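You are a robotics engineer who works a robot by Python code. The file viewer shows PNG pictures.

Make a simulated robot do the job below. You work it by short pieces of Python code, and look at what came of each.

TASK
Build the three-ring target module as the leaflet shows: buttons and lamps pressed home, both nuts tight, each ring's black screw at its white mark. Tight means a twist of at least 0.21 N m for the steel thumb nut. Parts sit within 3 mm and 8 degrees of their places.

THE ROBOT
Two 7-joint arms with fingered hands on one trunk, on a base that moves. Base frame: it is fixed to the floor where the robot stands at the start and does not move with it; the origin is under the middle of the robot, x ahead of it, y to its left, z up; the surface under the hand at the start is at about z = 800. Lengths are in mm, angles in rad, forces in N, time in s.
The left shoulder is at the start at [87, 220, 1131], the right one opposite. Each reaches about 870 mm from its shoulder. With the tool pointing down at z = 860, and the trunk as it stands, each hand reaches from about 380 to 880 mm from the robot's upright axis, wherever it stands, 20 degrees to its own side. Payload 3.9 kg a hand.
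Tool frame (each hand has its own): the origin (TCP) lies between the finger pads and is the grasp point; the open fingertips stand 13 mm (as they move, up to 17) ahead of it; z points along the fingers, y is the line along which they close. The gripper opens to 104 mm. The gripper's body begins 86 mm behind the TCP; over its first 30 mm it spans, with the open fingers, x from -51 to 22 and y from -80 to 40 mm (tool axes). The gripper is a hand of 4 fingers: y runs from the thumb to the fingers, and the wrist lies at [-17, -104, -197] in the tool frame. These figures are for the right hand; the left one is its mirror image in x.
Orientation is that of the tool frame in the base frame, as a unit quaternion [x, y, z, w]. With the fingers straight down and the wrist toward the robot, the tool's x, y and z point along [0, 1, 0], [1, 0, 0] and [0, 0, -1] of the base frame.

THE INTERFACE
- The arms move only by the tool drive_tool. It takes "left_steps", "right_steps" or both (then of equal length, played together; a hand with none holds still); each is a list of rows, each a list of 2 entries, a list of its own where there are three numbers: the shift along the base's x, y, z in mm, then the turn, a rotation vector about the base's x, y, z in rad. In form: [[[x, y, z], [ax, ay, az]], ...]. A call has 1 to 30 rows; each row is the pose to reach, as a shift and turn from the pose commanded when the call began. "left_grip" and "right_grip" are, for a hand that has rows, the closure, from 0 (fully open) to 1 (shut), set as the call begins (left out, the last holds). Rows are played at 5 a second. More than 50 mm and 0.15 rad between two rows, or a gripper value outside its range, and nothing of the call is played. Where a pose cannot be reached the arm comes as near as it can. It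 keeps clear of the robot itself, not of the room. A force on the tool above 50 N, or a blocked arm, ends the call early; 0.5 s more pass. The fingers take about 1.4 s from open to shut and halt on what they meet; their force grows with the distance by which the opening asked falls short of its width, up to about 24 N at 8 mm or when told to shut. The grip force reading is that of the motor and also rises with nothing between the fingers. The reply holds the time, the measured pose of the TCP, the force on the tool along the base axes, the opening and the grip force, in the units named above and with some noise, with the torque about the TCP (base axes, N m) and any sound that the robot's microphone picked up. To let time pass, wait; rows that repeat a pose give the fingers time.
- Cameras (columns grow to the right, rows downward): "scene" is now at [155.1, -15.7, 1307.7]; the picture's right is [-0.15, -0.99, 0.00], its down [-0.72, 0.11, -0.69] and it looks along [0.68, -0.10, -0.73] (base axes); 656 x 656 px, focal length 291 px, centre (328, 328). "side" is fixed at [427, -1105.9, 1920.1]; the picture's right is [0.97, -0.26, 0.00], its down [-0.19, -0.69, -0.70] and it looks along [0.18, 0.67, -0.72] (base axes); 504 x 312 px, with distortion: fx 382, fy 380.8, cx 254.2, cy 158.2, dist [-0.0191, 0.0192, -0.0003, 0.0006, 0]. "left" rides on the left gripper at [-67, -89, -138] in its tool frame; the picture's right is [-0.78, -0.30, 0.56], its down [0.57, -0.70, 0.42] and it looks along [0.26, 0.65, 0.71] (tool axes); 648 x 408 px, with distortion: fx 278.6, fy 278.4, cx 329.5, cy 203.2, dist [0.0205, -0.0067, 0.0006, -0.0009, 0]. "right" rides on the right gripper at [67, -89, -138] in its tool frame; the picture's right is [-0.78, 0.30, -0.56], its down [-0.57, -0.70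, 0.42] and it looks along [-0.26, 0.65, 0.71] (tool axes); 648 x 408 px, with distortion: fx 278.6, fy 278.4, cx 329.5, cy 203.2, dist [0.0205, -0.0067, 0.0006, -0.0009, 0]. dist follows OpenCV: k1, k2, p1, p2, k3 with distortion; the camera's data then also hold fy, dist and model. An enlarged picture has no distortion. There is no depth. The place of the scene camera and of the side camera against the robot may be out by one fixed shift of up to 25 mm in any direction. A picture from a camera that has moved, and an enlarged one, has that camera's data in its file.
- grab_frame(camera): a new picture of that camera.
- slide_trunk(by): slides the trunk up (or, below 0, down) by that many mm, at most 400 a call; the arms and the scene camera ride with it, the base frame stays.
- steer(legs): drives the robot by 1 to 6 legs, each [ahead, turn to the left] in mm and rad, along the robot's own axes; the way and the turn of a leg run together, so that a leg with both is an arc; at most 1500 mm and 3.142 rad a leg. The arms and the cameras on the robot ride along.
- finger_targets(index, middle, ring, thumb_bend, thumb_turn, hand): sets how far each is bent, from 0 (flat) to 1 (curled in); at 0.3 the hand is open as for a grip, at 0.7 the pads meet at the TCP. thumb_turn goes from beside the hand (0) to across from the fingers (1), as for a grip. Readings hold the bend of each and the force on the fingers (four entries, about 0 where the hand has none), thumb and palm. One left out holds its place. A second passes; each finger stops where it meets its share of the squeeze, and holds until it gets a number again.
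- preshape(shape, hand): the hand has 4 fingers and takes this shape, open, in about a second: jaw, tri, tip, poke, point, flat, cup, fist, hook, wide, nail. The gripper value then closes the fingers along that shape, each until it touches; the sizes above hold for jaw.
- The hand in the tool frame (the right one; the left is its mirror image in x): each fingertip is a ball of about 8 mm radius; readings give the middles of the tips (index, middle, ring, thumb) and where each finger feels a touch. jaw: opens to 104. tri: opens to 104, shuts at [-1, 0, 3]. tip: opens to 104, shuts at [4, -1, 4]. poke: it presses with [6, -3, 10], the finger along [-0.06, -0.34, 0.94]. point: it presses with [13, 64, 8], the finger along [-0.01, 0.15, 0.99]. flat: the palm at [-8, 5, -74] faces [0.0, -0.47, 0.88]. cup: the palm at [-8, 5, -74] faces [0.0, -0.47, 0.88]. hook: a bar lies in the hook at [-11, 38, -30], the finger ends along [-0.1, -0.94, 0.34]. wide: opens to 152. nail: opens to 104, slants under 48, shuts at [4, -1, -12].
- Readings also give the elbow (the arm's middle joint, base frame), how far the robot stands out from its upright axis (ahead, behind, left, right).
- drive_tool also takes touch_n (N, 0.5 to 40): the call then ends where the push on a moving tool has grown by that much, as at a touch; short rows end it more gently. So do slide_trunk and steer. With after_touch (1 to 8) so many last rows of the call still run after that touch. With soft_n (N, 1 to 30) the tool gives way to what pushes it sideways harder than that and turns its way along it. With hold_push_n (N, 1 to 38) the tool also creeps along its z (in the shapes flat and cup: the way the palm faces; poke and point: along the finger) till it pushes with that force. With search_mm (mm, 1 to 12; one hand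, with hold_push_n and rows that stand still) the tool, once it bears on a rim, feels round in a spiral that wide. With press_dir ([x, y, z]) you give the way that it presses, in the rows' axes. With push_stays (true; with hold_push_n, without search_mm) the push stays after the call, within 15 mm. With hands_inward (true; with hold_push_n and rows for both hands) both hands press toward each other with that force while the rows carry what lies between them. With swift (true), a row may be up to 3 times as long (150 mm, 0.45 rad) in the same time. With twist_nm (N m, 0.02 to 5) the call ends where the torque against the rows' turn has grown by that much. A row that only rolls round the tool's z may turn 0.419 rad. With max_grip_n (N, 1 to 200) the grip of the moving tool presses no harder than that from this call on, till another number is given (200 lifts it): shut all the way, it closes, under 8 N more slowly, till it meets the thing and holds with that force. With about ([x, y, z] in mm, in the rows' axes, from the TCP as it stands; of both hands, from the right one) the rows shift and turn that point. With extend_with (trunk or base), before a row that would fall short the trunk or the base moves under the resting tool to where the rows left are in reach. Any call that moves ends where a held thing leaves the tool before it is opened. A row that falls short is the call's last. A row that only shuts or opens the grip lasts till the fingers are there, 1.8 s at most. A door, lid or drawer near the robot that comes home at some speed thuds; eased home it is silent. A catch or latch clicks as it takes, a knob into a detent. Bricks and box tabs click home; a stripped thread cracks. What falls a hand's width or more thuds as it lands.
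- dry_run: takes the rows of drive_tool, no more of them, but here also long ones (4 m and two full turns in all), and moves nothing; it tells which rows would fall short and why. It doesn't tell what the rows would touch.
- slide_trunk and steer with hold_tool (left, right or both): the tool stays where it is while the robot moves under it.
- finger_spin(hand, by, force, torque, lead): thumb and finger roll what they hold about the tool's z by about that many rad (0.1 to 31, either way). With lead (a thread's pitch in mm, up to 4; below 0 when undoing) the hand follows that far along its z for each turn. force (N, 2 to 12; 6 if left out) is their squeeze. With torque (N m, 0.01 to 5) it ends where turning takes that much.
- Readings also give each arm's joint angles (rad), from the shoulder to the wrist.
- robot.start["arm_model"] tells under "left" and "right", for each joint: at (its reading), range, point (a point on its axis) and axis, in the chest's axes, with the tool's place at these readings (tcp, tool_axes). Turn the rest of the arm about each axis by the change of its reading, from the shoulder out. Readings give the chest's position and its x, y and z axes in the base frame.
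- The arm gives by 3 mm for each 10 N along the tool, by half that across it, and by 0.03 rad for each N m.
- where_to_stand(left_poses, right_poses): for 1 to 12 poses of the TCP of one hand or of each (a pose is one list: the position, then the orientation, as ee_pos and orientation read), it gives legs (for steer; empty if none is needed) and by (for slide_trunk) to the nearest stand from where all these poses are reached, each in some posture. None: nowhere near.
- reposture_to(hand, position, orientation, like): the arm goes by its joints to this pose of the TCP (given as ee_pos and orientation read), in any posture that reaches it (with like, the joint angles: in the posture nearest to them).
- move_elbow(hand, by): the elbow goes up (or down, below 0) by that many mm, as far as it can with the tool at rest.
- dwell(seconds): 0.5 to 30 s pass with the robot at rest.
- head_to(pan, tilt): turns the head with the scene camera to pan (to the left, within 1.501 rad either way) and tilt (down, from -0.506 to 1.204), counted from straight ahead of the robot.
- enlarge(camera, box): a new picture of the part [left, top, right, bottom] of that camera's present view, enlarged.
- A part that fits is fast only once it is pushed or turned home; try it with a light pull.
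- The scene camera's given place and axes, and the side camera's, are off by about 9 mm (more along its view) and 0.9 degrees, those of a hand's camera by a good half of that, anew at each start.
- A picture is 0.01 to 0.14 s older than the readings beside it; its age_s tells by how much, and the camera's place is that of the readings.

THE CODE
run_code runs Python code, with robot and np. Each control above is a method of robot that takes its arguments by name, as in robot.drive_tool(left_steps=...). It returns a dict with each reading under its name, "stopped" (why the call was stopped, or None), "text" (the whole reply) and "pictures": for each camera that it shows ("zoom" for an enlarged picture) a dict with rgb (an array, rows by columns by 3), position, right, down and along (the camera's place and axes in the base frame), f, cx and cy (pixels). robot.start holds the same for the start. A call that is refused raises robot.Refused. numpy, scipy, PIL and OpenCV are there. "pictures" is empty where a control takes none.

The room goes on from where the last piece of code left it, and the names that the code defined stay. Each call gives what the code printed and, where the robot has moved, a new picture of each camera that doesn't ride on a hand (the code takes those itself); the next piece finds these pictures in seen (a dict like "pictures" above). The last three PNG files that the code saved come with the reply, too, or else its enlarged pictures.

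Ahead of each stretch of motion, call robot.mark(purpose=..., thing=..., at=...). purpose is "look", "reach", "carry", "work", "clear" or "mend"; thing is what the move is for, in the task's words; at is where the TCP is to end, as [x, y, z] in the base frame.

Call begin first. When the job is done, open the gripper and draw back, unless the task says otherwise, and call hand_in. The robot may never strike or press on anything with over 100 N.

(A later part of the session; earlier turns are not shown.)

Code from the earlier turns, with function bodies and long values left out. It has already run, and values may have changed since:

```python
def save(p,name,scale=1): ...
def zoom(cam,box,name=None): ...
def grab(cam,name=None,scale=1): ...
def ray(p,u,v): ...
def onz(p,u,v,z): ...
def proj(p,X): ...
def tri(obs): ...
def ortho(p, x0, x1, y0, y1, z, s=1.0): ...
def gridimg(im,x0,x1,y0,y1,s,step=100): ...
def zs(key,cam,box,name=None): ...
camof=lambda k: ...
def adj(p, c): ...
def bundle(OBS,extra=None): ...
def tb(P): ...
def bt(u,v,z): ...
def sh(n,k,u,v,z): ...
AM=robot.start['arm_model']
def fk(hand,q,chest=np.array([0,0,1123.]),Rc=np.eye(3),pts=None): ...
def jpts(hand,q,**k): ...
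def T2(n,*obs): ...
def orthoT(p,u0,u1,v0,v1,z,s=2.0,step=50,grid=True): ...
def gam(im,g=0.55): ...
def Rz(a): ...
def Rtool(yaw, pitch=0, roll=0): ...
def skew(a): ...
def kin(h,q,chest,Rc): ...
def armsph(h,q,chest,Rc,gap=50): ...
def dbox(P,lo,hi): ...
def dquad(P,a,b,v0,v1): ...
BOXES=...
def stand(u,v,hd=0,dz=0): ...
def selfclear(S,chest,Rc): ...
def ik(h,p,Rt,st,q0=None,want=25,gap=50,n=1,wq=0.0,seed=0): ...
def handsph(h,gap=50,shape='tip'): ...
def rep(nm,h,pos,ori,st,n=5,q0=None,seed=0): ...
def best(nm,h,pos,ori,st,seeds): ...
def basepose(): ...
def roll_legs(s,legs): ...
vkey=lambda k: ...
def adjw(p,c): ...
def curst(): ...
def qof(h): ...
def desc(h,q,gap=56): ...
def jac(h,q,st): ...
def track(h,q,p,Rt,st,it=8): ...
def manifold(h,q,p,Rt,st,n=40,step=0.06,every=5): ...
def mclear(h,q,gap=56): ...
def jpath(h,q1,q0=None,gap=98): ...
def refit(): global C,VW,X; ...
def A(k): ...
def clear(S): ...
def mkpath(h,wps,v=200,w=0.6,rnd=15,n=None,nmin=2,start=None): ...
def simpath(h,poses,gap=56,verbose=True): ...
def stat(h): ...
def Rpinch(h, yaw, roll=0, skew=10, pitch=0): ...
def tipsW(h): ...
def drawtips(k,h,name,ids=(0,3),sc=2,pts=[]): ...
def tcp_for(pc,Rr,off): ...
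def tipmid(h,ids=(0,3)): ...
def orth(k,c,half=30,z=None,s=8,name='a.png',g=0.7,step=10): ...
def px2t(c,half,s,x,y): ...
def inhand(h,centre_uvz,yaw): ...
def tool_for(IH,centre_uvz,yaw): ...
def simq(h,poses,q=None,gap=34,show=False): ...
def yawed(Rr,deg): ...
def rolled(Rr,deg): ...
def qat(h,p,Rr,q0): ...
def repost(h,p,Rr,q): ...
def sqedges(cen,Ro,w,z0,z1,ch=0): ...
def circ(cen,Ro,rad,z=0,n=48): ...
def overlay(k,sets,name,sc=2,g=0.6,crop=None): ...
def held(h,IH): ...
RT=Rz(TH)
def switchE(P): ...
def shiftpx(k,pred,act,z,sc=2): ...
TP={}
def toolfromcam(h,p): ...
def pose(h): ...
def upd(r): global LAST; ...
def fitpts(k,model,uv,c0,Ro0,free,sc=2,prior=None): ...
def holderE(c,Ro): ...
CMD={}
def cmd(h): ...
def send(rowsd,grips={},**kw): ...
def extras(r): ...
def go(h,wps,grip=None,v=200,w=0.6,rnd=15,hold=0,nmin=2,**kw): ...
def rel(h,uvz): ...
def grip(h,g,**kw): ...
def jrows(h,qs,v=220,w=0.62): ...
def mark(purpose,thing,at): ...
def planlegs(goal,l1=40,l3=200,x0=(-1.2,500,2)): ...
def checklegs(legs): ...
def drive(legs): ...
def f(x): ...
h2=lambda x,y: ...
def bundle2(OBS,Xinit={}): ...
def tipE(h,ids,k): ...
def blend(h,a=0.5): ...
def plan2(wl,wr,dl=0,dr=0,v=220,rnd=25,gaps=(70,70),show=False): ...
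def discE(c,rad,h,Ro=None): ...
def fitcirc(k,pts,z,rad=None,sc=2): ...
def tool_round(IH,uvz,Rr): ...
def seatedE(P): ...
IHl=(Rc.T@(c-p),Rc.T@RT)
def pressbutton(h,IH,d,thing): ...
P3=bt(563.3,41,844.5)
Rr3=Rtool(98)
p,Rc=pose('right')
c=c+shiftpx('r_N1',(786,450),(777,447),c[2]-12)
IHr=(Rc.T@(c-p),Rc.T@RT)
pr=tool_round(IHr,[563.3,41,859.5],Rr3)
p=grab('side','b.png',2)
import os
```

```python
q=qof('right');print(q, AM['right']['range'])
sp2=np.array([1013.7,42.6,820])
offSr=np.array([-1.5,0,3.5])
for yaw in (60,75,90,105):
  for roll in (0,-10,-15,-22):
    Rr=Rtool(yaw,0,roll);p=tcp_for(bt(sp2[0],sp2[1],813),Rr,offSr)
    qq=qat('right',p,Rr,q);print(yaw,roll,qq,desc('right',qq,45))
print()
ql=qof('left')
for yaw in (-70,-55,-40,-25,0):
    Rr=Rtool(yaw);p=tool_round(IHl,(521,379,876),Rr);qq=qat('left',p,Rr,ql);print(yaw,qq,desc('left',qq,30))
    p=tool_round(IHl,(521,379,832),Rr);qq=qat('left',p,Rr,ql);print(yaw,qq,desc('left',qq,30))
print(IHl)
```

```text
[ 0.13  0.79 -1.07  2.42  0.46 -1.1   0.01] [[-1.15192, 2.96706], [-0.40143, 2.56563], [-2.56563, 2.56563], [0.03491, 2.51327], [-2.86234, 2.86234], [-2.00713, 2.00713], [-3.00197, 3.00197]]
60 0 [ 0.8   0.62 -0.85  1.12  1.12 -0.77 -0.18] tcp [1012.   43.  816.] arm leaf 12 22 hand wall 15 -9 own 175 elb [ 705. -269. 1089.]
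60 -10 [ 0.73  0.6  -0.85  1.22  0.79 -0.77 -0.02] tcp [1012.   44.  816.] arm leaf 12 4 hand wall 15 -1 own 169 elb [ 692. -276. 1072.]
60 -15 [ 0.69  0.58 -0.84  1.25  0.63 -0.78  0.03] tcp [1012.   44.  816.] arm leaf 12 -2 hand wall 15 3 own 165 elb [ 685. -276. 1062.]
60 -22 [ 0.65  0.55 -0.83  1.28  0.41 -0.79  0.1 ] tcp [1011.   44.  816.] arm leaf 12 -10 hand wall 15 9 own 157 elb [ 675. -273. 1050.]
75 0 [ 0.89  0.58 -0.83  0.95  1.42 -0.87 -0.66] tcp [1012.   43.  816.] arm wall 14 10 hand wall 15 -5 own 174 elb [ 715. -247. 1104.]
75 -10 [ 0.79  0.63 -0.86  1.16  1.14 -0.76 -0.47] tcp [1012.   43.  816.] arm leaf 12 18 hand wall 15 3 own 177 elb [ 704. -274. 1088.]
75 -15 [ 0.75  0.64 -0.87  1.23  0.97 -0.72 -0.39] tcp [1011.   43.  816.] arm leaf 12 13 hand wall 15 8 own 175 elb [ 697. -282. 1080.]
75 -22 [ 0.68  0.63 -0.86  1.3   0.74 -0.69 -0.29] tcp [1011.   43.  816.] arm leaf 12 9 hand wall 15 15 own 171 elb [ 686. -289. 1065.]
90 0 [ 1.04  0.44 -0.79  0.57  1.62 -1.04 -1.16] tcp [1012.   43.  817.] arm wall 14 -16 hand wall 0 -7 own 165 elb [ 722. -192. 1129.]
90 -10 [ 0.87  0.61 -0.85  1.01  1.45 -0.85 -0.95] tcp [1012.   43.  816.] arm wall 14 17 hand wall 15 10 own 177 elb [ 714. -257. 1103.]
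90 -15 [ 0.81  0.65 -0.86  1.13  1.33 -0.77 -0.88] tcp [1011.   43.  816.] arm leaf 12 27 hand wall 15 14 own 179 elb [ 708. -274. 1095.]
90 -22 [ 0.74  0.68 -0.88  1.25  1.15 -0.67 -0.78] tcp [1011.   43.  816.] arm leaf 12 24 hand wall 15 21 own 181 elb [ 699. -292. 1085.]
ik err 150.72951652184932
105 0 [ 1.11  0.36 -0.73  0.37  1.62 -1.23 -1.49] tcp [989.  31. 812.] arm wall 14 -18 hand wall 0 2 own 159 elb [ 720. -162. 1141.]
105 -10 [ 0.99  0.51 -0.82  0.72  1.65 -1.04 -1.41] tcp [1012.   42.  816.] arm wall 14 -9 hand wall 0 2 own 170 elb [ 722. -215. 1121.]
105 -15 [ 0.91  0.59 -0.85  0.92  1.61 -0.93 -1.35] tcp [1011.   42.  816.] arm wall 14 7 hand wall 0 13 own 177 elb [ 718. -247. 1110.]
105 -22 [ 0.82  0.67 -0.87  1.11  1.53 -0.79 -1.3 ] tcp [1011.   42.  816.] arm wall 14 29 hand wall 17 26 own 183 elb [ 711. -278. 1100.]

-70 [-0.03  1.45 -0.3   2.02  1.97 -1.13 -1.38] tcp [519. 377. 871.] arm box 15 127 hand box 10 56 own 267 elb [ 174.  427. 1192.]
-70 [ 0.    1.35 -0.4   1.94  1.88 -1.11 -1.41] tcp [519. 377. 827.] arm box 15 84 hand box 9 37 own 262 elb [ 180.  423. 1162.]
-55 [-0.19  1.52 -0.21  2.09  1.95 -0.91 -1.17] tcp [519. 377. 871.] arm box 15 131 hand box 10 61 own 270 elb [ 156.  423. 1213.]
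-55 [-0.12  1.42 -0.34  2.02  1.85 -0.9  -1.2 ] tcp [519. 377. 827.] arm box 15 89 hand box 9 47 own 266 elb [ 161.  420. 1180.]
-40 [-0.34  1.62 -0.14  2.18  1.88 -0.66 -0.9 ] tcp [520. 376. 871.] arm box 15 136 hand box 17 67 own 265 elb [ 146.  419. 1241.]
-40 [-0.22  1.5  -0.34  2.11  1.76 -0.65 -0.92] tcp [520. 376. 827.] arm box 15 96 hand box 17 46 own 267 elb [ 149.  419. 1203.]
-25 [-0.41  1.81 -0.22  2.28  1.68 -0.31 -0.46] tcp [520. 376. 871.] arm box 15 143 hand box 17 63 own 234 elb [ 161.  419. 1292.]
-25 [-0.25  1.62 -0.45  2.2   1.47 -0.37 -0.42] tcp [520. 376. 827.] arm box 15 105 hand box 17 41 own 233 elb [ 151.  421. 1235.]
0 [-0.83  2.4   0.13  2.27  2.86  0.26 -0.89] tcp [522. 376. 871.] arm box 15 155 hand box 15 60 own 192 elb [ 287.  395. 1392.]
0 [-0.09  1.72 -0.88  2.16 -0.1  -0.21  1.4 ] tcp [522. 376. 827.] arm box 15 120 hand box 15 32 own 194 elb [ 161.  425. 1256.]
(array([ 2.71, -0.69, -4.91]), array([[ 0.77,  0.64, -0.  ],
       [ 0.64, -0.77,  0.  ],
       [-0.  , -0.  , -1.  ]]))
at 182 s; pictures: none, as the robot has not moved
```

```python
q=qof('right')
def tr(h,uvz,ori,st,q0,gap=40):
    Rr=Rtool(*ori);qq,e=track(h,np.array(q0,float),bt(*uvz),Rr,st,30)
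    S,J,p,Rt=armsph(h,qq,*st,gap);D=clear(S);k=min(D,key=lambda k:D[k][:16].min());kh=min([k for k in D if k!='table'],key=lambda k:D[k][16:].min())
    print(h,uvz,ori,qq,'e %.1f'%e,'arm',k,round(D[k][:16].min()),'hand',kh,round(D[kh][16:].min()),'own',round(selfclear(S[2:],*st).min()));return qq
for nm,st in (('B1',curst()),('B1+90',(curst()[0]+[0,0,90],curst()[1])),('A',stand(286,556,-34,115))):
    print(nm)
    qq=q
    for yaw in (130,110,90,60,30,0,-30):
        qq=tr('right',(521,-45,850),(yaw,0,-17),st,qq)
```

```text
B1
right (521, -45, 850) (130, 0, -17) [ 0.02  1.31 -1.2   2.51  0.46 -0.71 -0.58] e 95.7 arm r1 41 hand r1 -8 own 17
right (521, -45, 850) (110, 0, -17) [-0.21  1.18 -1.18  2.51 -0.03 -0.77 -0.17] e 71.0 arm r1 48 hand r1 -36 own -9
right (521, -45, 850) (90, 0, -17) [-0.44  0.97 -1.14  2.51 -0.4  -0.9   0.08] e 31.6 arm r1 69 hand r1 -13 own -46
right (521, -45, 850) (60, 0, -17) [-0.68  0.62 -1.13  2.43 -0.84 -1.06  0.39] e 0.0 arm r1 91 hand r1 18 own -71
right (521, -45, 850) (30, 0, -17) [-0.82  0.29 -1.13  2.26 -1.17 -1.24  0.71] e 0.0 arm r1 98 hand r1 32 own -69
right (521, -45, 850) (0, 0, -17) [-0.89 -0.01 -1.1   2.09 -1.37 -1.45  1.02] e 0.0 arm r1 115 hand r1 35 own -53
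right (521, -45, 850) (-30, 0, -17) [-0.93 -0.28 -1.04  1.94 -1.46 -1.66  1.32] e 0.0 arm r1 134 hand r1 28 own -76
B1+90
right (521, -45, 850) (130, 0, -17) [ 0.01  1.12 -1.29  2.38  0.41 -0.59 -0.68] e 0.0 arm r1 91 hand r1 13 own 8
right (521, -45, 850) (110, 0, -17) [-0.32  0.97 -1.12  2.34  0.   -0.62 -0.35] e 0.0 arm r1 91 hand r1 11 own 14
right (521, -45, 850) (90, 0, -17) [-0.61  0.74 -0.98  2.28 -0.34 -0.66 -0.14] e 0.0 arm r1 91 hand r1 11 own 12
right (521, -45, 850) (60, 0, -17) [-0.95  0.29 -0.87  2.14 -0.86 -0.63  0.17] e 0.0 arm r1 91 hand r1 18 own -16
right (521, -45, 850) (30, 0, -17) [-1.15 -0.06 -0.82  1.97 -1.4  -0.66  0.72] e 0.0 arm r1 98 hand r1 32 own -47
right (521, -45, 850) (0, 0, -17) [-1.15 -0.26 -0.85  1.83 -1.6  -0.97  1.16] e 0.0 arm r1 115 hand r1 35 own -61
right (521, -45, 850) (-30, 0, -17) [-1.01 -0.4  -0.84  1.71 -1.52 -1.38  1.47] e 0.3 arm r1 134 hand r1 28 own -81
A
right (521, -45, 850) (130, 0, -17) [ 1.31  0.95 -1.86  0.92  2.47 -1.59 -2.98] e 0.0 arm r1 91 hand r1 13 own 216
right (521, -45, 850) (110, 0, -17) [ 1.31  1.07 -1.85  1.03  2.61 -1.42 -2.74] e 0.0 arm r1 91 hand r1 11 own 225
right (521, -45, 850) (90, 0, -17) [ 1.31  1.2  -1.87  1.19  2.71 -1.19 -2.51] e 0.0 arm r1 91 hand r1 11 own 234
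right (521, -45, 850) (60, 0, -17) [ 1.36  1.38 -1.95  1.47  2.81 -0.77 -2.18] e 0.0 arm r1 91 hand r1 18 own 242
right (521, -45, 850) (30, 0, -17) [ 1.53  1.47 -2.16  1.73  2.81 -0.27 -1.76] e 0.0 arm r1 98 hand r1 32 own 243
right (521, -45, 850) (0, 0, -17) [ 1.89  1.21 -2.57  1.89  2.86  0.28 -1.2 ] e 60.0 arm r1 136 hand rail 59 own 215
right (521, -45, 850) (-30, 0, -17) [ 2.12  0.86 -2.57  2.11  2.86  0.71 -0.87] e 289.7 arm rail 206 hand leaf 106 own 171
at 182 s; pictures: none, as the robot has not moved
```

```python
st=curst();qq=qof('left')
for yaw in (-40,-60,-80,-100):
    for z in (871,827): qq=tr('left',(521,-45,z),(yaw,0,0),st,qq,30)
qq=qof('right')
for yaw in (110,90,70,50):
    for z in (871,827): qq=tr('right',(521,379,z),(yaw,0,-17),st,qq,30)
```

```text
left (521, -45, 871) (-40, 0, 0) [-1.15  2.57  2.57  2.51  2.86  2.01 -3.  ] e 938.6 arm table 478 hand wall 547 own -75
left (521, -45, 827) (-40, 0, 0) [-1.15  2.57  2.57  2.51  2.86  2.01 -3.  ] e 974.4 arm table 478 hand wall 547 own -75
left (521, -45, 871) (-60, 0, 0) [-1.15  2.57  2.57  2.51  2.86  2.01 -3.  ] e 958.3 arm table 478 hand wall 547 own -75
left (521, -45, 827) (-60, 0, 0) [-1.15  2.57  2.57  2.51  2.86  2.01 -3.  ] e 993.4 arm table 478 hand wall 547 own -75
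left (521, -45, 871) (-80, 0, 0) [-1.15  2.57  2.57  2.51  2.86  2.01 -3.  ] e 979.9 arm table 478 hand wall 547 own -75
left (521, -45, 827) (-80, 0, 0) [-1.15  2.57  2.57  2.51  2.86  2.01 -3.  ] e 1014.3 arm table 478 hand wall 547 own -75
left (521, -45, 871) (-100, 0, 0) [-1.13  2.57  1.05  2.27 -2.86 -0.15 -1.96] e 237.4 arm rail 247 hand rail 160 own 112
left (521, -45, 827) (-100, 0, 0) [-1.07  2.57  0.86  2.23 -2.86 -0.12 -2.06] e 280.3 arm rail 220 hand rail 121 own 131
right (521, 379, 871) (110, 0, -17) [ 0.84 -0.17 -1.32  1.36  0.41 -1.    0.08] e 0.0 arm r1 132 hand box 62 own 60
right (521, 379, 827) (110, 0, -17) [ 0.8  -0.19 -1.37  1.25  0.38 -0.89  0.08] e 0.0 arm r1 122 hand box 35 own 52
right (521, 379, 871) (90, 0, -17) [ 0.76 -0.28 -1.32  1.27  0.12 -1.15  0.42] e 0.0 arm r1 122 hand box 53 own 37
right (521, 379, 827) (90, 0, -17) [ 0.73 -0.29 -1.38  1.16  0.09 -1.04  0.46] e 0.0 arm r1 116 hand box 36 own 31
right (521, 379, 871) (70, 0, -17) [ 0.76 -0.4  -1.34  1.11 -0.02 -1.31  0.76] e 4.6 arm r1 136 hand box 44 own 25
right (521, 379, 827) (70, 0, -17) [ 0.77 -0.4  -1.43  1.    0.01 -1.2   0.84] e 6.1 arm table 128 hand box 26 own 24
right (521, 379, 871) (50, 0, -17) [ 1.07 -0.4  -1.5   0.97  0.29 -1.47  1.23] e 60.1 arm box 155 hand box 49 own 55
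right (521, 379, 827) (50, 0, -17) [ 1.15 -0.4  -1.69  0.87  0.46 -1.35  1.36] e 77.6 arm table 115 hand rail 21 own 59
at 182 s; pictures: none, as the robot has not moved
```

```python
for yaw in (-50,-70,-90):
    Rr=Rtool(yaw);pH=tool_round(IHl,(521,-45,885),Rr)
    wl=[(bt(570,330,915),Rtool(-50)),(pH+bt(10,80,22),Rr),(pH,Rr),(tool_round(IHl,(521,-45,832),Rr),Rr)]
    rows,ps=mkpath('left',wl,v=220,rnd=25,start=cmd('left'))
    print(yaw,simq('left',ps,gap=30,show=(yaw==-70)))
```

```text
-50 {'q': array([ 0.03,  0.61, -1.33,  2.36,  0.09, -1.12,  0.14]), 'emax': np.float64(79.9), 'clear': 3, 'own': -36, 'dq': np.float64(0.21)}
[ 0.06  1.46 -0.23  1.79  1.88 -0.93 -0.81] tcp [588. 504. 924.] arm box 15 178 hand box 10 75 own 267 elb [ 187.  432. 1199.]
[ 0.02  1.48 -0.21  1.88  1.88 -0.92 -0.81] tcp [585. 471. 922.] arm box 15 176 hand box 10 73 own 268 elb [ 180.  431. 1204.]
[-0.02  1.5  -0.21  1.99  1.87 -0.9  -0.82] tcp [581. 431. 920.] arm box 15 174 hand box 10 72 own 269 elb [ 176.  430. 1209.]
[-0.04  1.51 -0.22  2.09  1.85 -0.88 -0.82] tcp [576. 390. 918.] arm box 15 172 hand box 10 82 own 269 elb [ 174.  429. 1211.]
[-0.03  1.51 -0.25  2.19  1.81 -0.88 -0.8 ] tcp [572. 350. 916.] arm box 15 174 hand rail 13 104 own 268 elb [ 174.  429. 1210.]
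[-0.01  1.5  -0.3   2.29  1.74 -0.87 -0.75] tcp [567. 310. 914.] arm box 15 182 hand rail 13 105 own 236 elb [ 176.  430. 1206.]
[ 0.01  1.48 -0.37  2.38  1.64 -0.85 -0.67] tcp [562. 269. 912.] arm box 15 197 hand rail 13 107 own 200 elb [ 179.  430. 1199.]
[ 0.05  1.44 -0.45  2.46  1.51 -0.86 -0.58] tcp [556. 229. 911.] arm rail 15 211 hand rail 13 110 own 165 elb [ 185.  430. 1186.]
[ 0.1   1.37 -0.55  2.51  1.37 -0.9  -0.49] tcp [552. 196. 905.] arm rail 15 207 hand rail 13 109 own 138 elb [ 194.  428. 1165.]
[ 0.14  1.27 -0.66  2.51  1.22 -0.95 -0.4 ] tcp [552. 174. 891.] arm rail 15 194 hand rail 15 94 own 121 elb [ 205.  422. 1139.]
[ 0.17  1.16 -0.78  2.51  1.07 -1.03 -0.33] tcp [549. 143. 878.] arm rail 15 183 hand rail 15 83 own 101 elb [ 220.  413. 1109.]
[ 0.21  1.03 -0.9   2.51  0.93 -1.11 -0.28] tcp [543. 101. 871.] arm rail 15 176 hand rail 15 78 own 78 elb [ 238.  397. 1077.]
[ 0.24  0.89 -1.03  2.51  0.78 -1.18 -0.22] tcp [536.  50. 870.] arm rail 15 178 hand rail 15 82 own 54 elb [ 257.  375. 1046.]
[ 0.25  0.76 -1.16  2.51  0.63 -1.22 -0.16] tcp [526.  -3. 877.] arm table 5 187 hand r1 13 60 own 24 elb [ 273.  349. 1019.]
[ 0.24  0.67 -1.25  2.47  0.52 -1.21 -0.14] tcp [520. -39. 870.] arm r1 15 163 hand r1 13 27 own 4 elb [ 278.  329. 1002.]
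[ 0.21  0.65 -1.29  2.4   0.48 -1.15 -0.16] tcp [519. -46. 843.] arm r1 15 138 hand r1 12 11 own 0 elb [273. 322. 997.]
[ 0.2   0.65 -1.3   2.36  0.47 -1.11 -0.18] tcp [519. -47. 827.] arm r1 15 127 hand r1 12 -0 own -0 elb [269. 320. 996.]
-70 {'q': array([ 0.2 ,  0.65, -1.3 ,  2.36,  0.47, -1.11, -0.18]), 'emax': np.float64(52.3), 'clear': 0, 'own': 0, 'dq': np.float64(0.15)}
-90 {'q': array([ 0.38,  0.65, -1.3 ,  2.32,  0.82, -1.15, -0.49]), 'emax': np.float64(12.8), 'clear': 2, 'own': 36, 'dq': np.float64(0.13)}
at 182 s; pictures: none, as the robot has not moved
```

```python
BOXES['lamps']=((995,88,700),(1030,230,835))
Rs2=Rtool(92,0,-17);pS2=tcp_for(bt(1013.7,42.6,813.5),Rs2,offSr)
p0=cmd('right')[0]
wr=[(p0+[0,0,28],None),(bt(640,-10,905),Rtool(96,0,-5)),(bt(760,-50,925),Rtool(94,0,-12)),(bt(930,-45,915),Rs2),(pS2+bt(-18,-12,55),Rs2),(pS2+bt(-8,0,38),Rs2)]
RL=Rtool(-50);pL=tool_round(IHl,(521,379,886),RL)
wl=[(pL+bt(15,35,25),Rtool(-44)),(pL,RL)]
out,dm,res=plan2(wl,wr,dl=2,gaps=(30,50),show=True)
```

```text
[ 0.09  1.45 -0.24  1.74  1.87 -0.94 -0.8 ] tcp [590. 520. 925.] arm box 15 179 hand box 10 76 own 266 elb [ 190.  433. 1196.]
[ 0.09  1.45 -0.24  1.74  1.87 -0.94 -0.8 ] tcp [590. 520. 925.] arm box 15 179 hand box 10 76 own 266 elb [ 190.  433. 1196.]
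[ 0.04  1.46 -0.21  1.78  1.89 -0.94 -0.83] tcp [583. 507. 923.] arm box 15 176 hand box 10 74 own 267 elb [ 184.  431. 1200.]
[-0.05  1.5  -0.17  1.87  1.93 -0.92 -0.88] tcp [569. 480. 918.] arm box 15 172 hand box 10 69 own 269 elb [ 172.  429. 1209.]
[-0.16  1.54 -0.11  1.97  1.97 -0.89 -0.95] tcp [552. 446. 912.] arm box 15 168 hand box 10 63 own 270 elb [ 161.  425. 1220.]
[-0.24  1.56 -0.08  2.05  1.98 -0.87 -1.02] tcp [536. 413. 902.] arm box 15 160 hand box 10 60 own 270 elb [ 152.  422. 1227.]
[-0.27  1.55 -0.1   2.11  1.96 -0.86 -1.06] tcp [525. 389. 889.] arm box 15 148 hand box 10 64 own 270 elb [ 149.  420. 1225.]
[-0.28  1.55 -0.12  2.14  1.94 -0.85 -1.08] tcp [519. 377. 881.] arm box 15 142 hand box 10 68 own 270 elb [ 147.  419. 1222.]
[-0.28  1.55 -0.12  2.14  1.94 -0.85 -1.08] tcp [519. 377. 881.] arm box 15 142 hand box 10 68 own 270 elb [ 147.  419. 1222.]
[-0.28  1.55 -0.12  2.14  1.94 -0.85 -1.08] tcp [519. 377. 881.] arm box 15 142 hand box 10 68 own 270 elb [ 147.  419. 1222.]
[-0.28  1.55 -0.12  2.14  1.94 -0.85 -1.08] tcp [519. 377. 881.] arm box 15 142 hand box 10 68 own 270 elb [ 147.  419. 1222.]
[-0.28  1.55 -0.12  2.14  1.94 -0.85 -1.08] tcp [519. 377. 881.] arm box 15 142 hand box 10 68 own 270 elb [ 147.  419. 1222.]
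[-0.28  1.55 -0.12  2.14  1.94 -0.85 -1.08] tcp [519. 377. 881.] arm box 15 142 hand box 10 68 own 270 elb [ 147.  419. 1222.]
[-0.28  1.55 -0.12  2.14  1.94 -0.85 -1.08] tcp [519. 377. 881.] arm box 15 142 hand box 10 68 own 270 elb [ 147.  419. 1222.]
[-0.28  1.55 -0.12  2.14  1.94 -0.85 -1.08] tcp [519. 377. 881.] arm box 15 142 hand box 10 68 own 270 elb [ 147.  419. 1222.]
[-0.28  1.55 -0.12  2.14  1.94 -0.85 -1.08] tcp [519. 377. 881.] arm box 15 142 hand box 10 68 own 270 elb [ 147.  419. 1222.]
[ 0.14  0.8  -1.04  2.47  0.48 -1.13  0.02] tcp [566.  40. 863.] arm r2 5 101 hand rail 17 68 own 39 elb [ 571. -405. 1022.]
[ 0.14  0.86 -0.98  2.51  0.54 -1.14  0.01] tcp [583.  28. 879.] arm r2 5 116 hand rail 10 70 own 51 elb [ 578. -416. 1034.]
[ 0.12  0.97 -0.86  2.51  0.64 -1.09 -0.03] tcp [625.   1. 880.] arm r2 5 134 hand rail 10 57 own 72 elb [ 582. -439. 1058.]
[ 0.1   1.07 -0.74  2.51  0.75 -1.03 -0.09] tcp [662. -20. 890.] arm r3 15 155 hand rail 13 63 own 93 elb [ 585. -458. 1084.]
[ 0.1   1.15 -0.65  2.51  0.86 -0.98 -0.15] tcp [691. -28. 908.] arm r3 15 162 hand r3 10 76 own 112 elb [ 591. -468. 1104.]
[ 0.11  1.2  -0.57  2.48  0.96 -0.93 -0.22] tcp [724. -38. 919.] arm r3 15 165 hand r3 10 65 own 136 elb [ 596. -474. 1120.]
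[ 0.15  1.23 -0.53  2.4   1.04 -0.9  -0.3 ] tcp [764. -47. 923.] arm leaf 15 165 hand r3 10 63 own 168 elb [ 603. -474. 1130.]
[ 0.22  1.21 -0.54  2.29  1.11 -0.9  -0.38] tcp [804. -49. 922.] arm leaf 15 149 hand leaf 15 51 own 205 elb [ 615. -465. 1129.]
[ 0.3   1.17 -0.56  2.17  1.16 -0.9  -0.46] tcp [846. -47. 920.] arm leaf 15 134 hand leaf 12 37 own 234 elb [ 630. -451. 1124.]
[ 0.38  1.12 -0.58  2.03  1.2  -0.9  -0.54] tcp [887. -46. 917.] arm leaf 15 123 hand leaf 12 39 own 236 elb [ 644. -435. 1120.]
[ 0.47  1.05 -0.61  1.89  1.23 -0.91 -0.62] tcp [925. -39. 912.] arm leaf 15 113 hand leaf 11 44 own 228 elb [ 660. -413. 1114.]
[ 0.56  0.95 -0.67  1.73  1.22 -0.91 -0.67] tcp [953. -17. 899.] arm wall 15 93 hand leaf 11 55 own 216 elb [ 676. -381. 1104.]
[ 0.66  0.84 -0.72  1.55  1.22 -0.89 -0.73] tcp [977.  12. 882.] arm leaf 12 63 hand wall 15 51 own 202 elb [ 691. -343. 1097.]
[ 0.73  0.74 -0.75  1.39  1.22 -0.87 -0.79] tcp [995.  33. 864.] arm leaf 12 34 hand wall 15 34 own 191 elb [ 700. -311. 1093.]
[ 0.76  0.69 -0.77  1.3   1.23 -0.86 -0.83] tcp [1003.   43.  854.] arm leaf 12 23 hand wall 15 25 own 185 elb [ 703. -294. 1092.]
[ 0.76  0.69 -0.77  1.3   1.23 -0.86 -0.83] tcp [1003.   43.  854.] arm leaf 12 23 hand wall 15 25 own 185 elb [ 703. -294. 1092.]
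rows 16 arms apart 374
left {'q': array([-0.28,  1.55, -0.12,  2.14,  1.94, -0.85, -1.08]), 'emax': np.float64(0.0), 'clear': 60, 'own': 266, 'dq': np.float64(0.11)}
right {'q': array([ 0.76,  0.69, -0.77,  1.3 ,  1.23, -0.86, -0.83]), 'emax': np.float64(25.8), 'clear': 23, 'own': 39, 'dq': np.float64(0.18)}
at 182 s; pictures: none, as the robot has not moved
```

```python
wr=[(p0+bt(1,0,22),None),(bt(610,50,882),Rtool(92,0,2)),(bt(690,25,895),Rtool(90,0,0)),(bt(790,-45,920),Rtool(90,0,-8)),(bt(930,-42,915),Rs2),(pS2+bt(-18,-12,55),Rs2),(pS2+bt(-6,0,36),Rs2)]
out,dm,res=plan2(wl,wr,dl=2,gaps=(30,60),rnd=14)
if res['right']['emax']<2 and res['right']['clear']>18:
    mark('clear','third button',p0+bt(1,0,22))
    grip('right',0.35)
    out,dm,res=plan2(wl,wr,dl=2,gaps=(30,60),rnd=14)
    mark('reach','second spacer',wr[-1][0])
    r=send(out)
```

```text
rows 16 arms apart 343
left {'q': array([-0.28,  1.55, -0.12,  2.14,  1.94, -0.85, -1.08]), 'emax': np.float64(0.0), 'clear': 62, 'own': 266, 'dq': np.float64(0.11)}
right {'q': array([ 0.75,  0.67, -0.73,  1.28,  1.22, -0.87, -0.85]), 'emax': np.float64(0.0), 'clear': 22, 'own': 40, 'dq': np.float64(0.18)}
right t 183.6 stopped None tcp [562.3   42.4  849.85] yaw 97.6 F [0.7, 0.3, -0.1] T [0.0, 0.02, 0.04] gap 67.5 gf 0.1 [0.1, 0.0, 0.0, 0.0, 0.1, 0.1]
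  q [ 0.13  0.79 -1.07  2.42  0.46 -1.1   0.01] rm r2 5 94 hand rail 17 55 own 38 elb [ 567. -403. 1018.]
  off cmd [ 0.08  0.03 -0.08] [-0.11  0.01 -0.01]
   left_touch : [[-3.5, 6.9, 3.9], [8.6, 8.1, 3.2], None, [1.0, -8.6, 2.0]]
   right_mean force : [-0.06, -0.05, 0.87]
   stops so far : 1
rows 16 arms apart 343
left {'q': array([-0.28,  1.55, -0.12,  2.14,  1.94, -0.85, -1.08]), 'emax': np.float64(0.0), 'clear': 62, 'own': 266, 'dq': np.float64(0.11)}
right {'q': array([ 0.75,  0.67, -0.73,  1.28,  1.22, -0.87, -0.85]), 'emax': np.float64(0.0), 'clear': 22, 'own': 40, 'dq': np.float64(0.18)}
left t 187.3 stopped None tcp [518.41 376.43 886.32] yaw -50.2 F [-0.1, -0.1, 0.1] T [0.0, -0.05, 0.02] gap 8.9 gf 14.1 [7.7, 8.2, 0.1, 0.1, 13.5, 0.0]
  q [-0.3   1.54 -0.09  2.14  1.93 -0.86 -1.07] rm box 15 147 hand box 10 68 own 270 elb [ 146.  419. 1224.]
  off cmd [-0.96 -0.29  5.23] [ 0.44 -0.19 -0.22]
right t 187.3 stopped None tcp [1004.43   44.05  849.15] yaw 92.1 F [-0.6, -0.1, -0.4] T [-0.02, -0.04, -0.03] gap 67.5 gf 0.0 [0.1, 0.0, 0.0, 0.0, 0.0, 0.0]
  q [ 0.75  0.66 -0.73  1.26  1.22 -0.87 -0.86] ] arm leaf 12 20 hand lamps 13 22 own 180 elb [ 702. -286. 1088.]
  off cmd [-0.81  1.54 -3.26] [-0.02  0.31  0.13]
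   left_touch : [[-4.5, 8.0, 4.1], [8.8, 9.2, 3.5], None, [1.7, -9.4, 3.4]]
   stops so far : 1
at 187 s; pictures: scene, side
```

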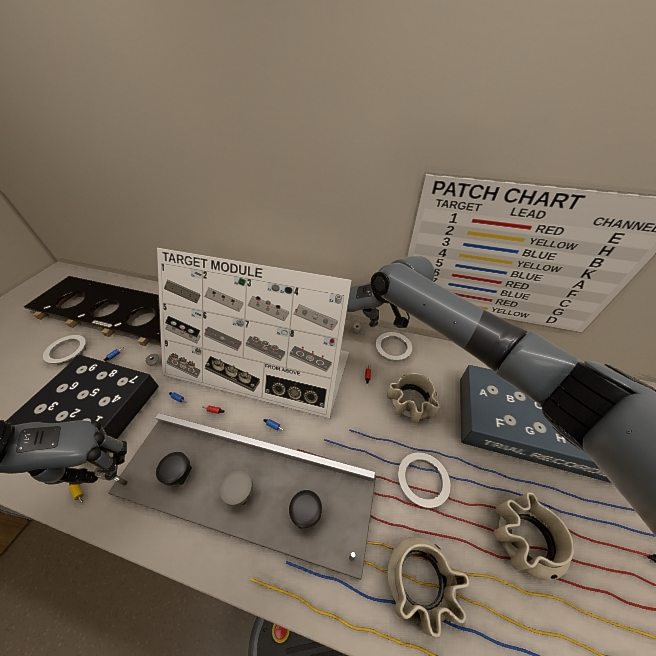

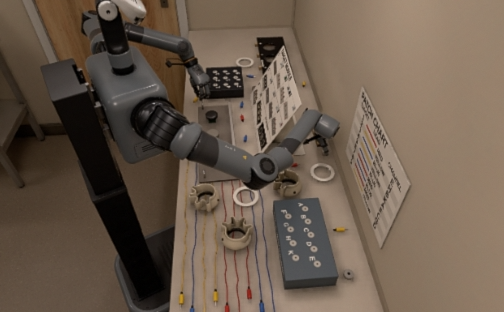

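```python
zs('l_st1','left',[290,170,430,310]);zs('r_sp2','right',[215,170,355,310])
def studE(P): return [circ(P,RT,4,0),circ(P,RT,4,-44)]
c,Ro=held('left',IHl);print(tb(c))
overlay('l_st1',[discE(c,10,20)+[circ(c,RT,4.7,0)],studE(bt(521,379,856)),tipE('left',(0,1,3),'l_st1')],'a.png')
overlay('r_sp2',[discE(bt(1013.7,42.6,820),10,20),tipE('right',(0,1,3),'r_sp2')],'b.png')
zs('sc_st1','scene',[80,435,160,515]);overlay('sc_st1',[discE(c,10,20),studE(bt(521,379,856))],'c.png')
```

```text
[520.04 378.66 891.25]
at 187 s; pictures: a.png, b.png, c.png
```

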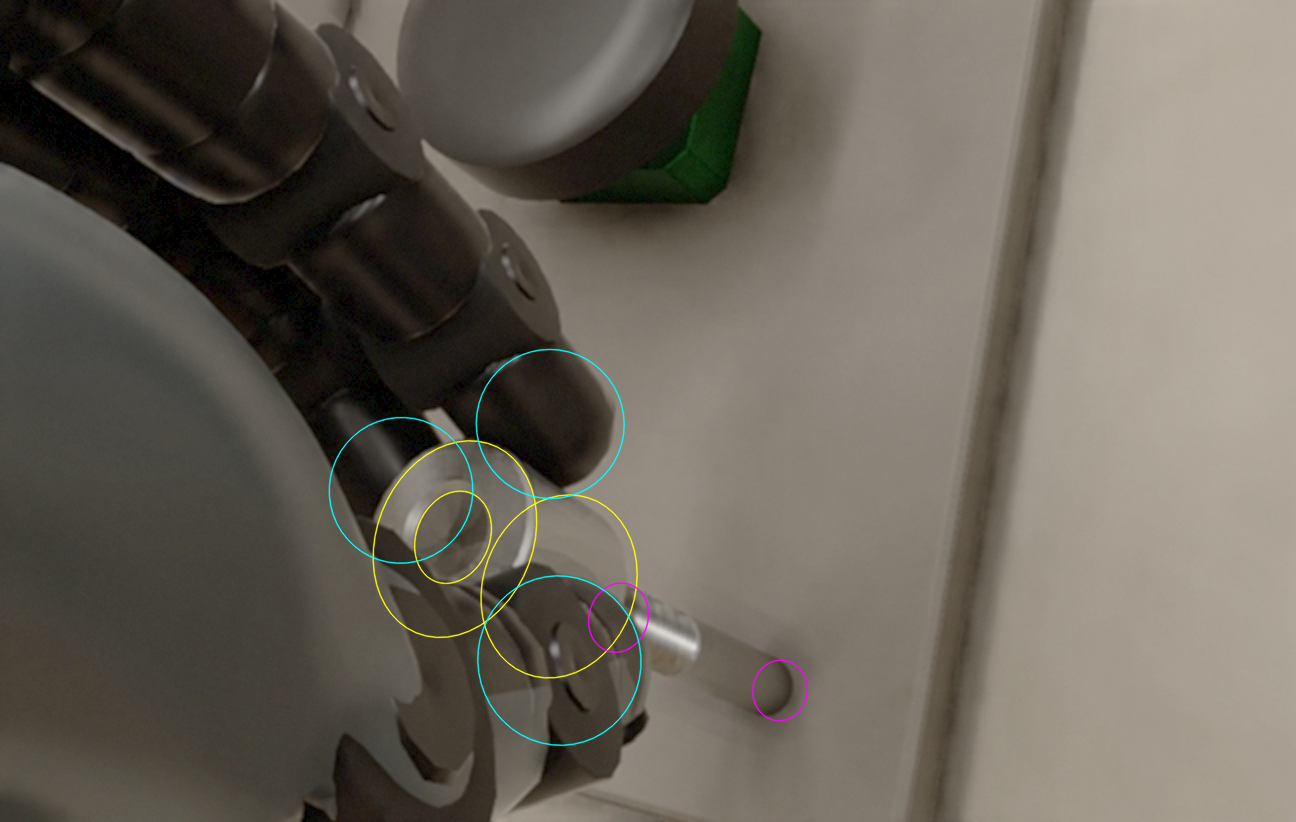

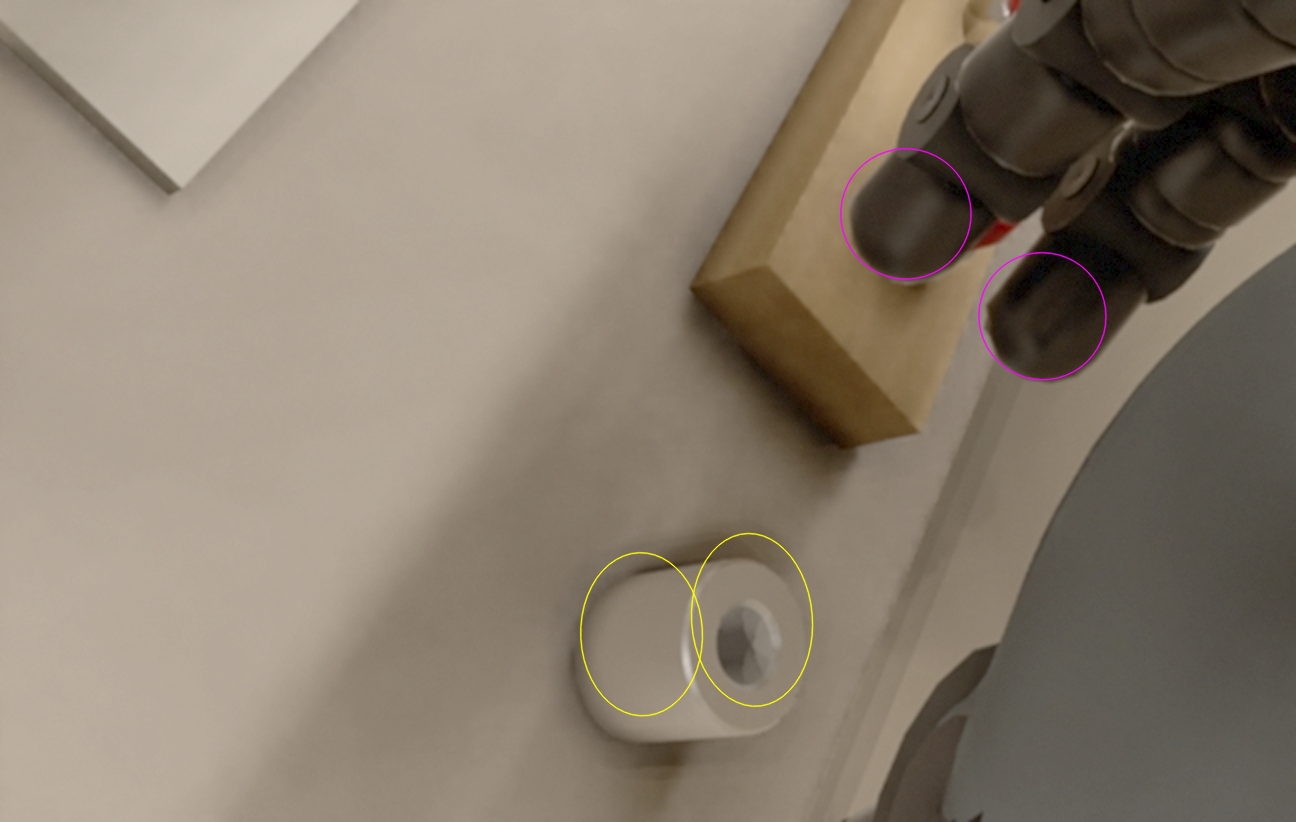

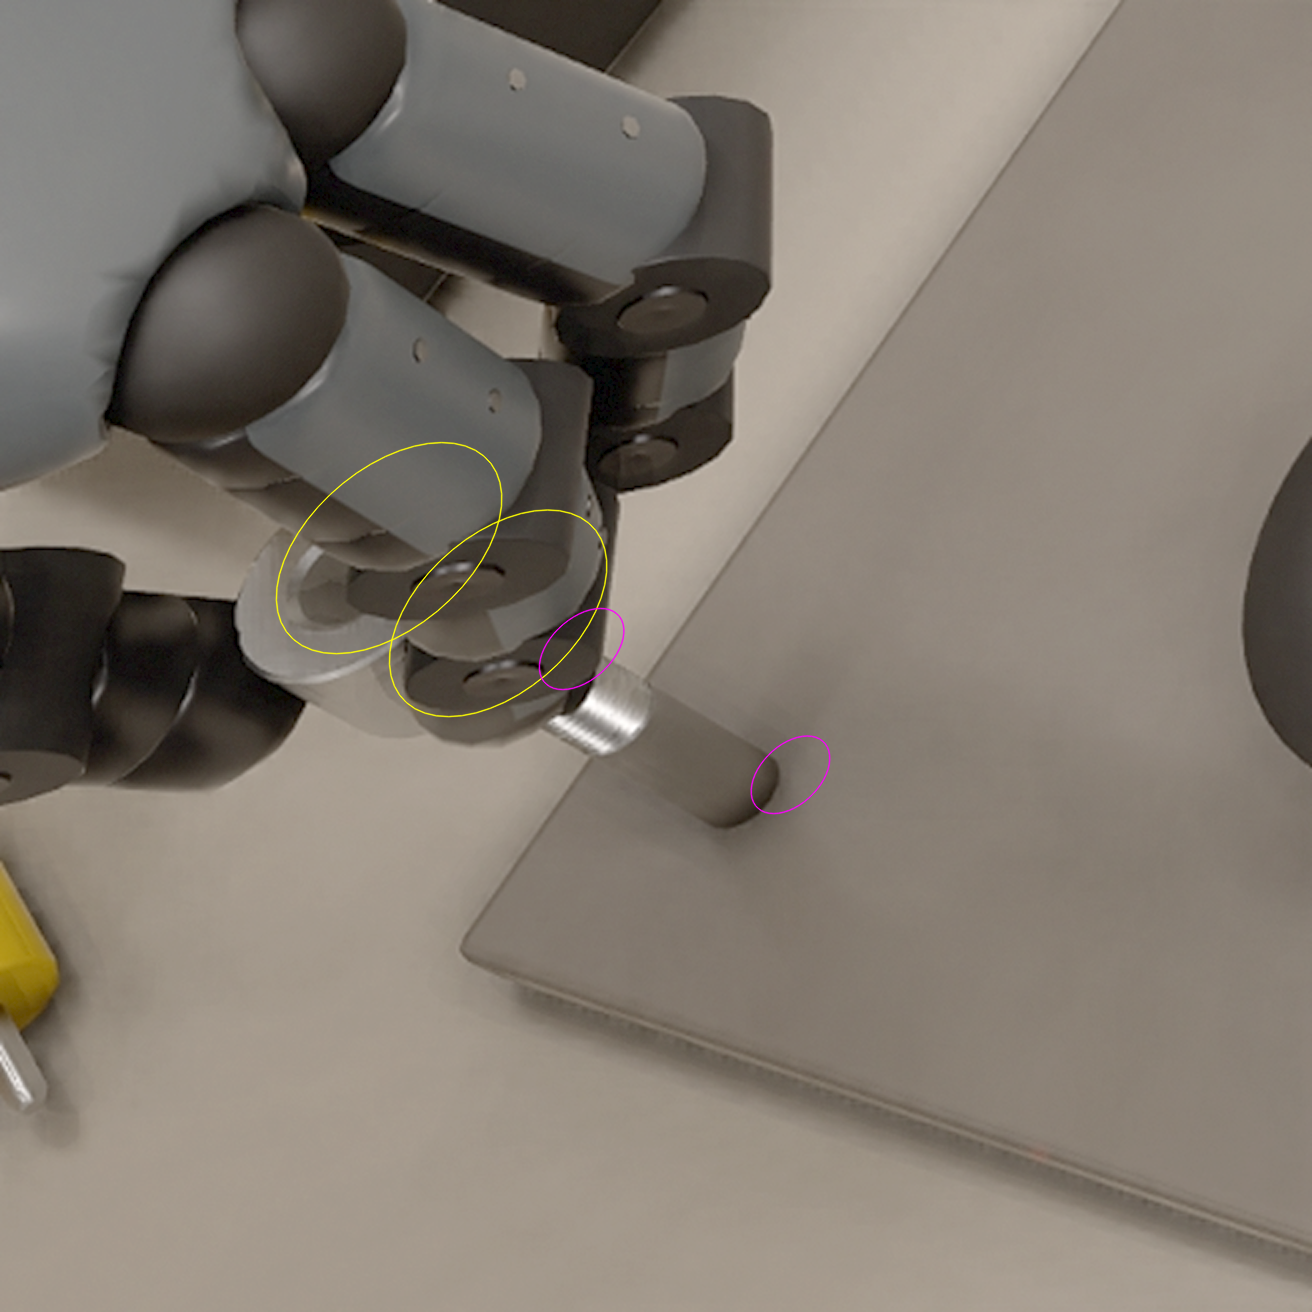

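```python
dS=shiftpx('l_st1',(453,537),(448,524),c[2]);dT=shiftpx('l_st1',(780,690),(767,687),812)
print(tb(dS),tb(dT))
for i in range(4):
    TP.clear();print(tb(pose('left')[0]-CMD['left'][0]),tb(pose('right')[0]-CMD['right'][0]))
c2=onz(A('r_sp2'),748/2,644/2,820);print(tb(c2))
print(tb(onz(A('r_sp2'),694/2,288/2,800)),tb(onz(A('r_sp2'),845/2,447/2,800)),tb(onz(A('r_sp2'),766/2,266/2,815)),tb(onz(A('r_sp2'),921/2,432/2,815)))
print(tb(tipsW('right')))
```

```text
[ 1.05 -1.2   0.  ] [ 1.97 -0.03  0.  ]
[-0.96 -0.29  5.23] [-0.81  1.54 -3.26]
[-0.96 -0.29  5.23] [-0.81  1.54 -3.26]
[-0.96 -0.29  5.23] [-0.81  1.54 -3.26]
[-0.96 -0.29  5.23] [-0.81  1.54 -3.26]
[1014.59   39.52  820.  ]
[995.87  86.93 800.  ] [1031.54   87.13  800.  ] [995.5   86.22 815.  ] [1031.54   86.92  815.  ]
[[ 993.12   84.65  842.1 ]
 [1014.5    85.15  848.41]
 [1017.89   37.7   909.18]
 [1006.85    1.41  846.41]]
at 187 s; pictures: none, as the robot has not moved
```

```python
blend('left',0.5);blend('right',0.5)
d=dT-dS+bt(521,379,0)-np.r_[c[:2],0]+ (pose('left')[0]-cmd('left')[0])*[1,1,0]*0.5
print(tb(d))
pl=cmd('left')[0]+d
pS2=tcp_for(np.r_[c2[:2],814.5],Rs2,offSr)
wl=[(pl+[0,0,-4],None),(pl+[0,0,-28],None)]
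wr=[(pS2+[0,0,22],Rs2),(pS2,Rs2)]
rl,psl=mkpath('left',wl,v=25,rnd=2,start=cmd('left'),n=10);rr,psr=mkpath('right',wr,v=25,rnd=3,start=cmd('right'),n=10)
print(simq('right',psr,gap=45))
mark('carry','first spacer',wl[-1][0])
r=send({'left':rl,'right':rr},{'right':0.57},touch_n=3)
zs('l_st1','left',[290,170,430,310]);zs('r_sp2','right',[215,170,355,310])
c,Ro=held('left',IHl);print(tb(c))
overlay('l_st1',[discE(c,10,20)+[circ(c,RT,4.7,0)],studE(bt(523,379,856))],'a.png')
overlay('r_sp2',[discE(c2,10,20),tipE('right',(0,1,3),'r_sp2')],'b.png');print(tb(tipsW('right')))
```

```text
[1.64 1.44 0.  ]
{'q': array([ 0.75,  0.61, -0.74,  1.15,  1.25, -0.82, -0.95]), 'emax': np.float64(0.0), 'clear': 2, 'own': 173, 'dq': np.float64(0.02)}
left t 189.1 stopped stopped in row 6 (left hand): the force on the tool changed by as much as was asked; the commanded pose now lies on the row's line, as far along as the tool got tcp [521.11 378.93 870.35] yaw -50.2 F [0.4, -0.4, 0.2] T [-0.05, -0.02, 0.03] gap 10.8 gf 13.9 [7.9, 8.3, 0.0, 0.0, 13.5, 0.1]
  q [-0.25  1.5  -0.15  2.12  1.89 -0.87 -1.07] rm box 15 134 hand box 10 58 own 269 elb [ 148.  419. 1211.]
right t 189.1 stopped stopped in row 6 (left hand): the force on the tool changed by as much as was asked; the commanded pose now lies on the row's line, as far along as the tool got tcp [1013.51   39.17  836.27] yaw 92.1 F [-0.6, 0.4, -0.1] T [0.03, -0.02, -0.02] gap 44.6 gf 0.1 [0.0, 0.0, 0.1, 0.0, 0.0, 0.0]
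  q [ 0.76  0.63 -0.73  1.19  1.25 -0.86 -0.93] ] arm leaf 12 26 hand lamps 13 8 own 176 elb [ 702. -278. 1086.]
   left_touch : [[-3.7, 6.6, 4.0], [8.7, 8.7, 3.9], None, [1.5, -9.1, 3.0]]
   stops so far : 1
[522.75 381.16 875.28]
[[1004.49   68.25  829.99]
 [1023.13   69.74  834.9 ]
 [1026.84   32.79  896.33]
 [1014.8     7.99  833.41]]
at 189 s; pictures: scene, side, a.png, b.png
```

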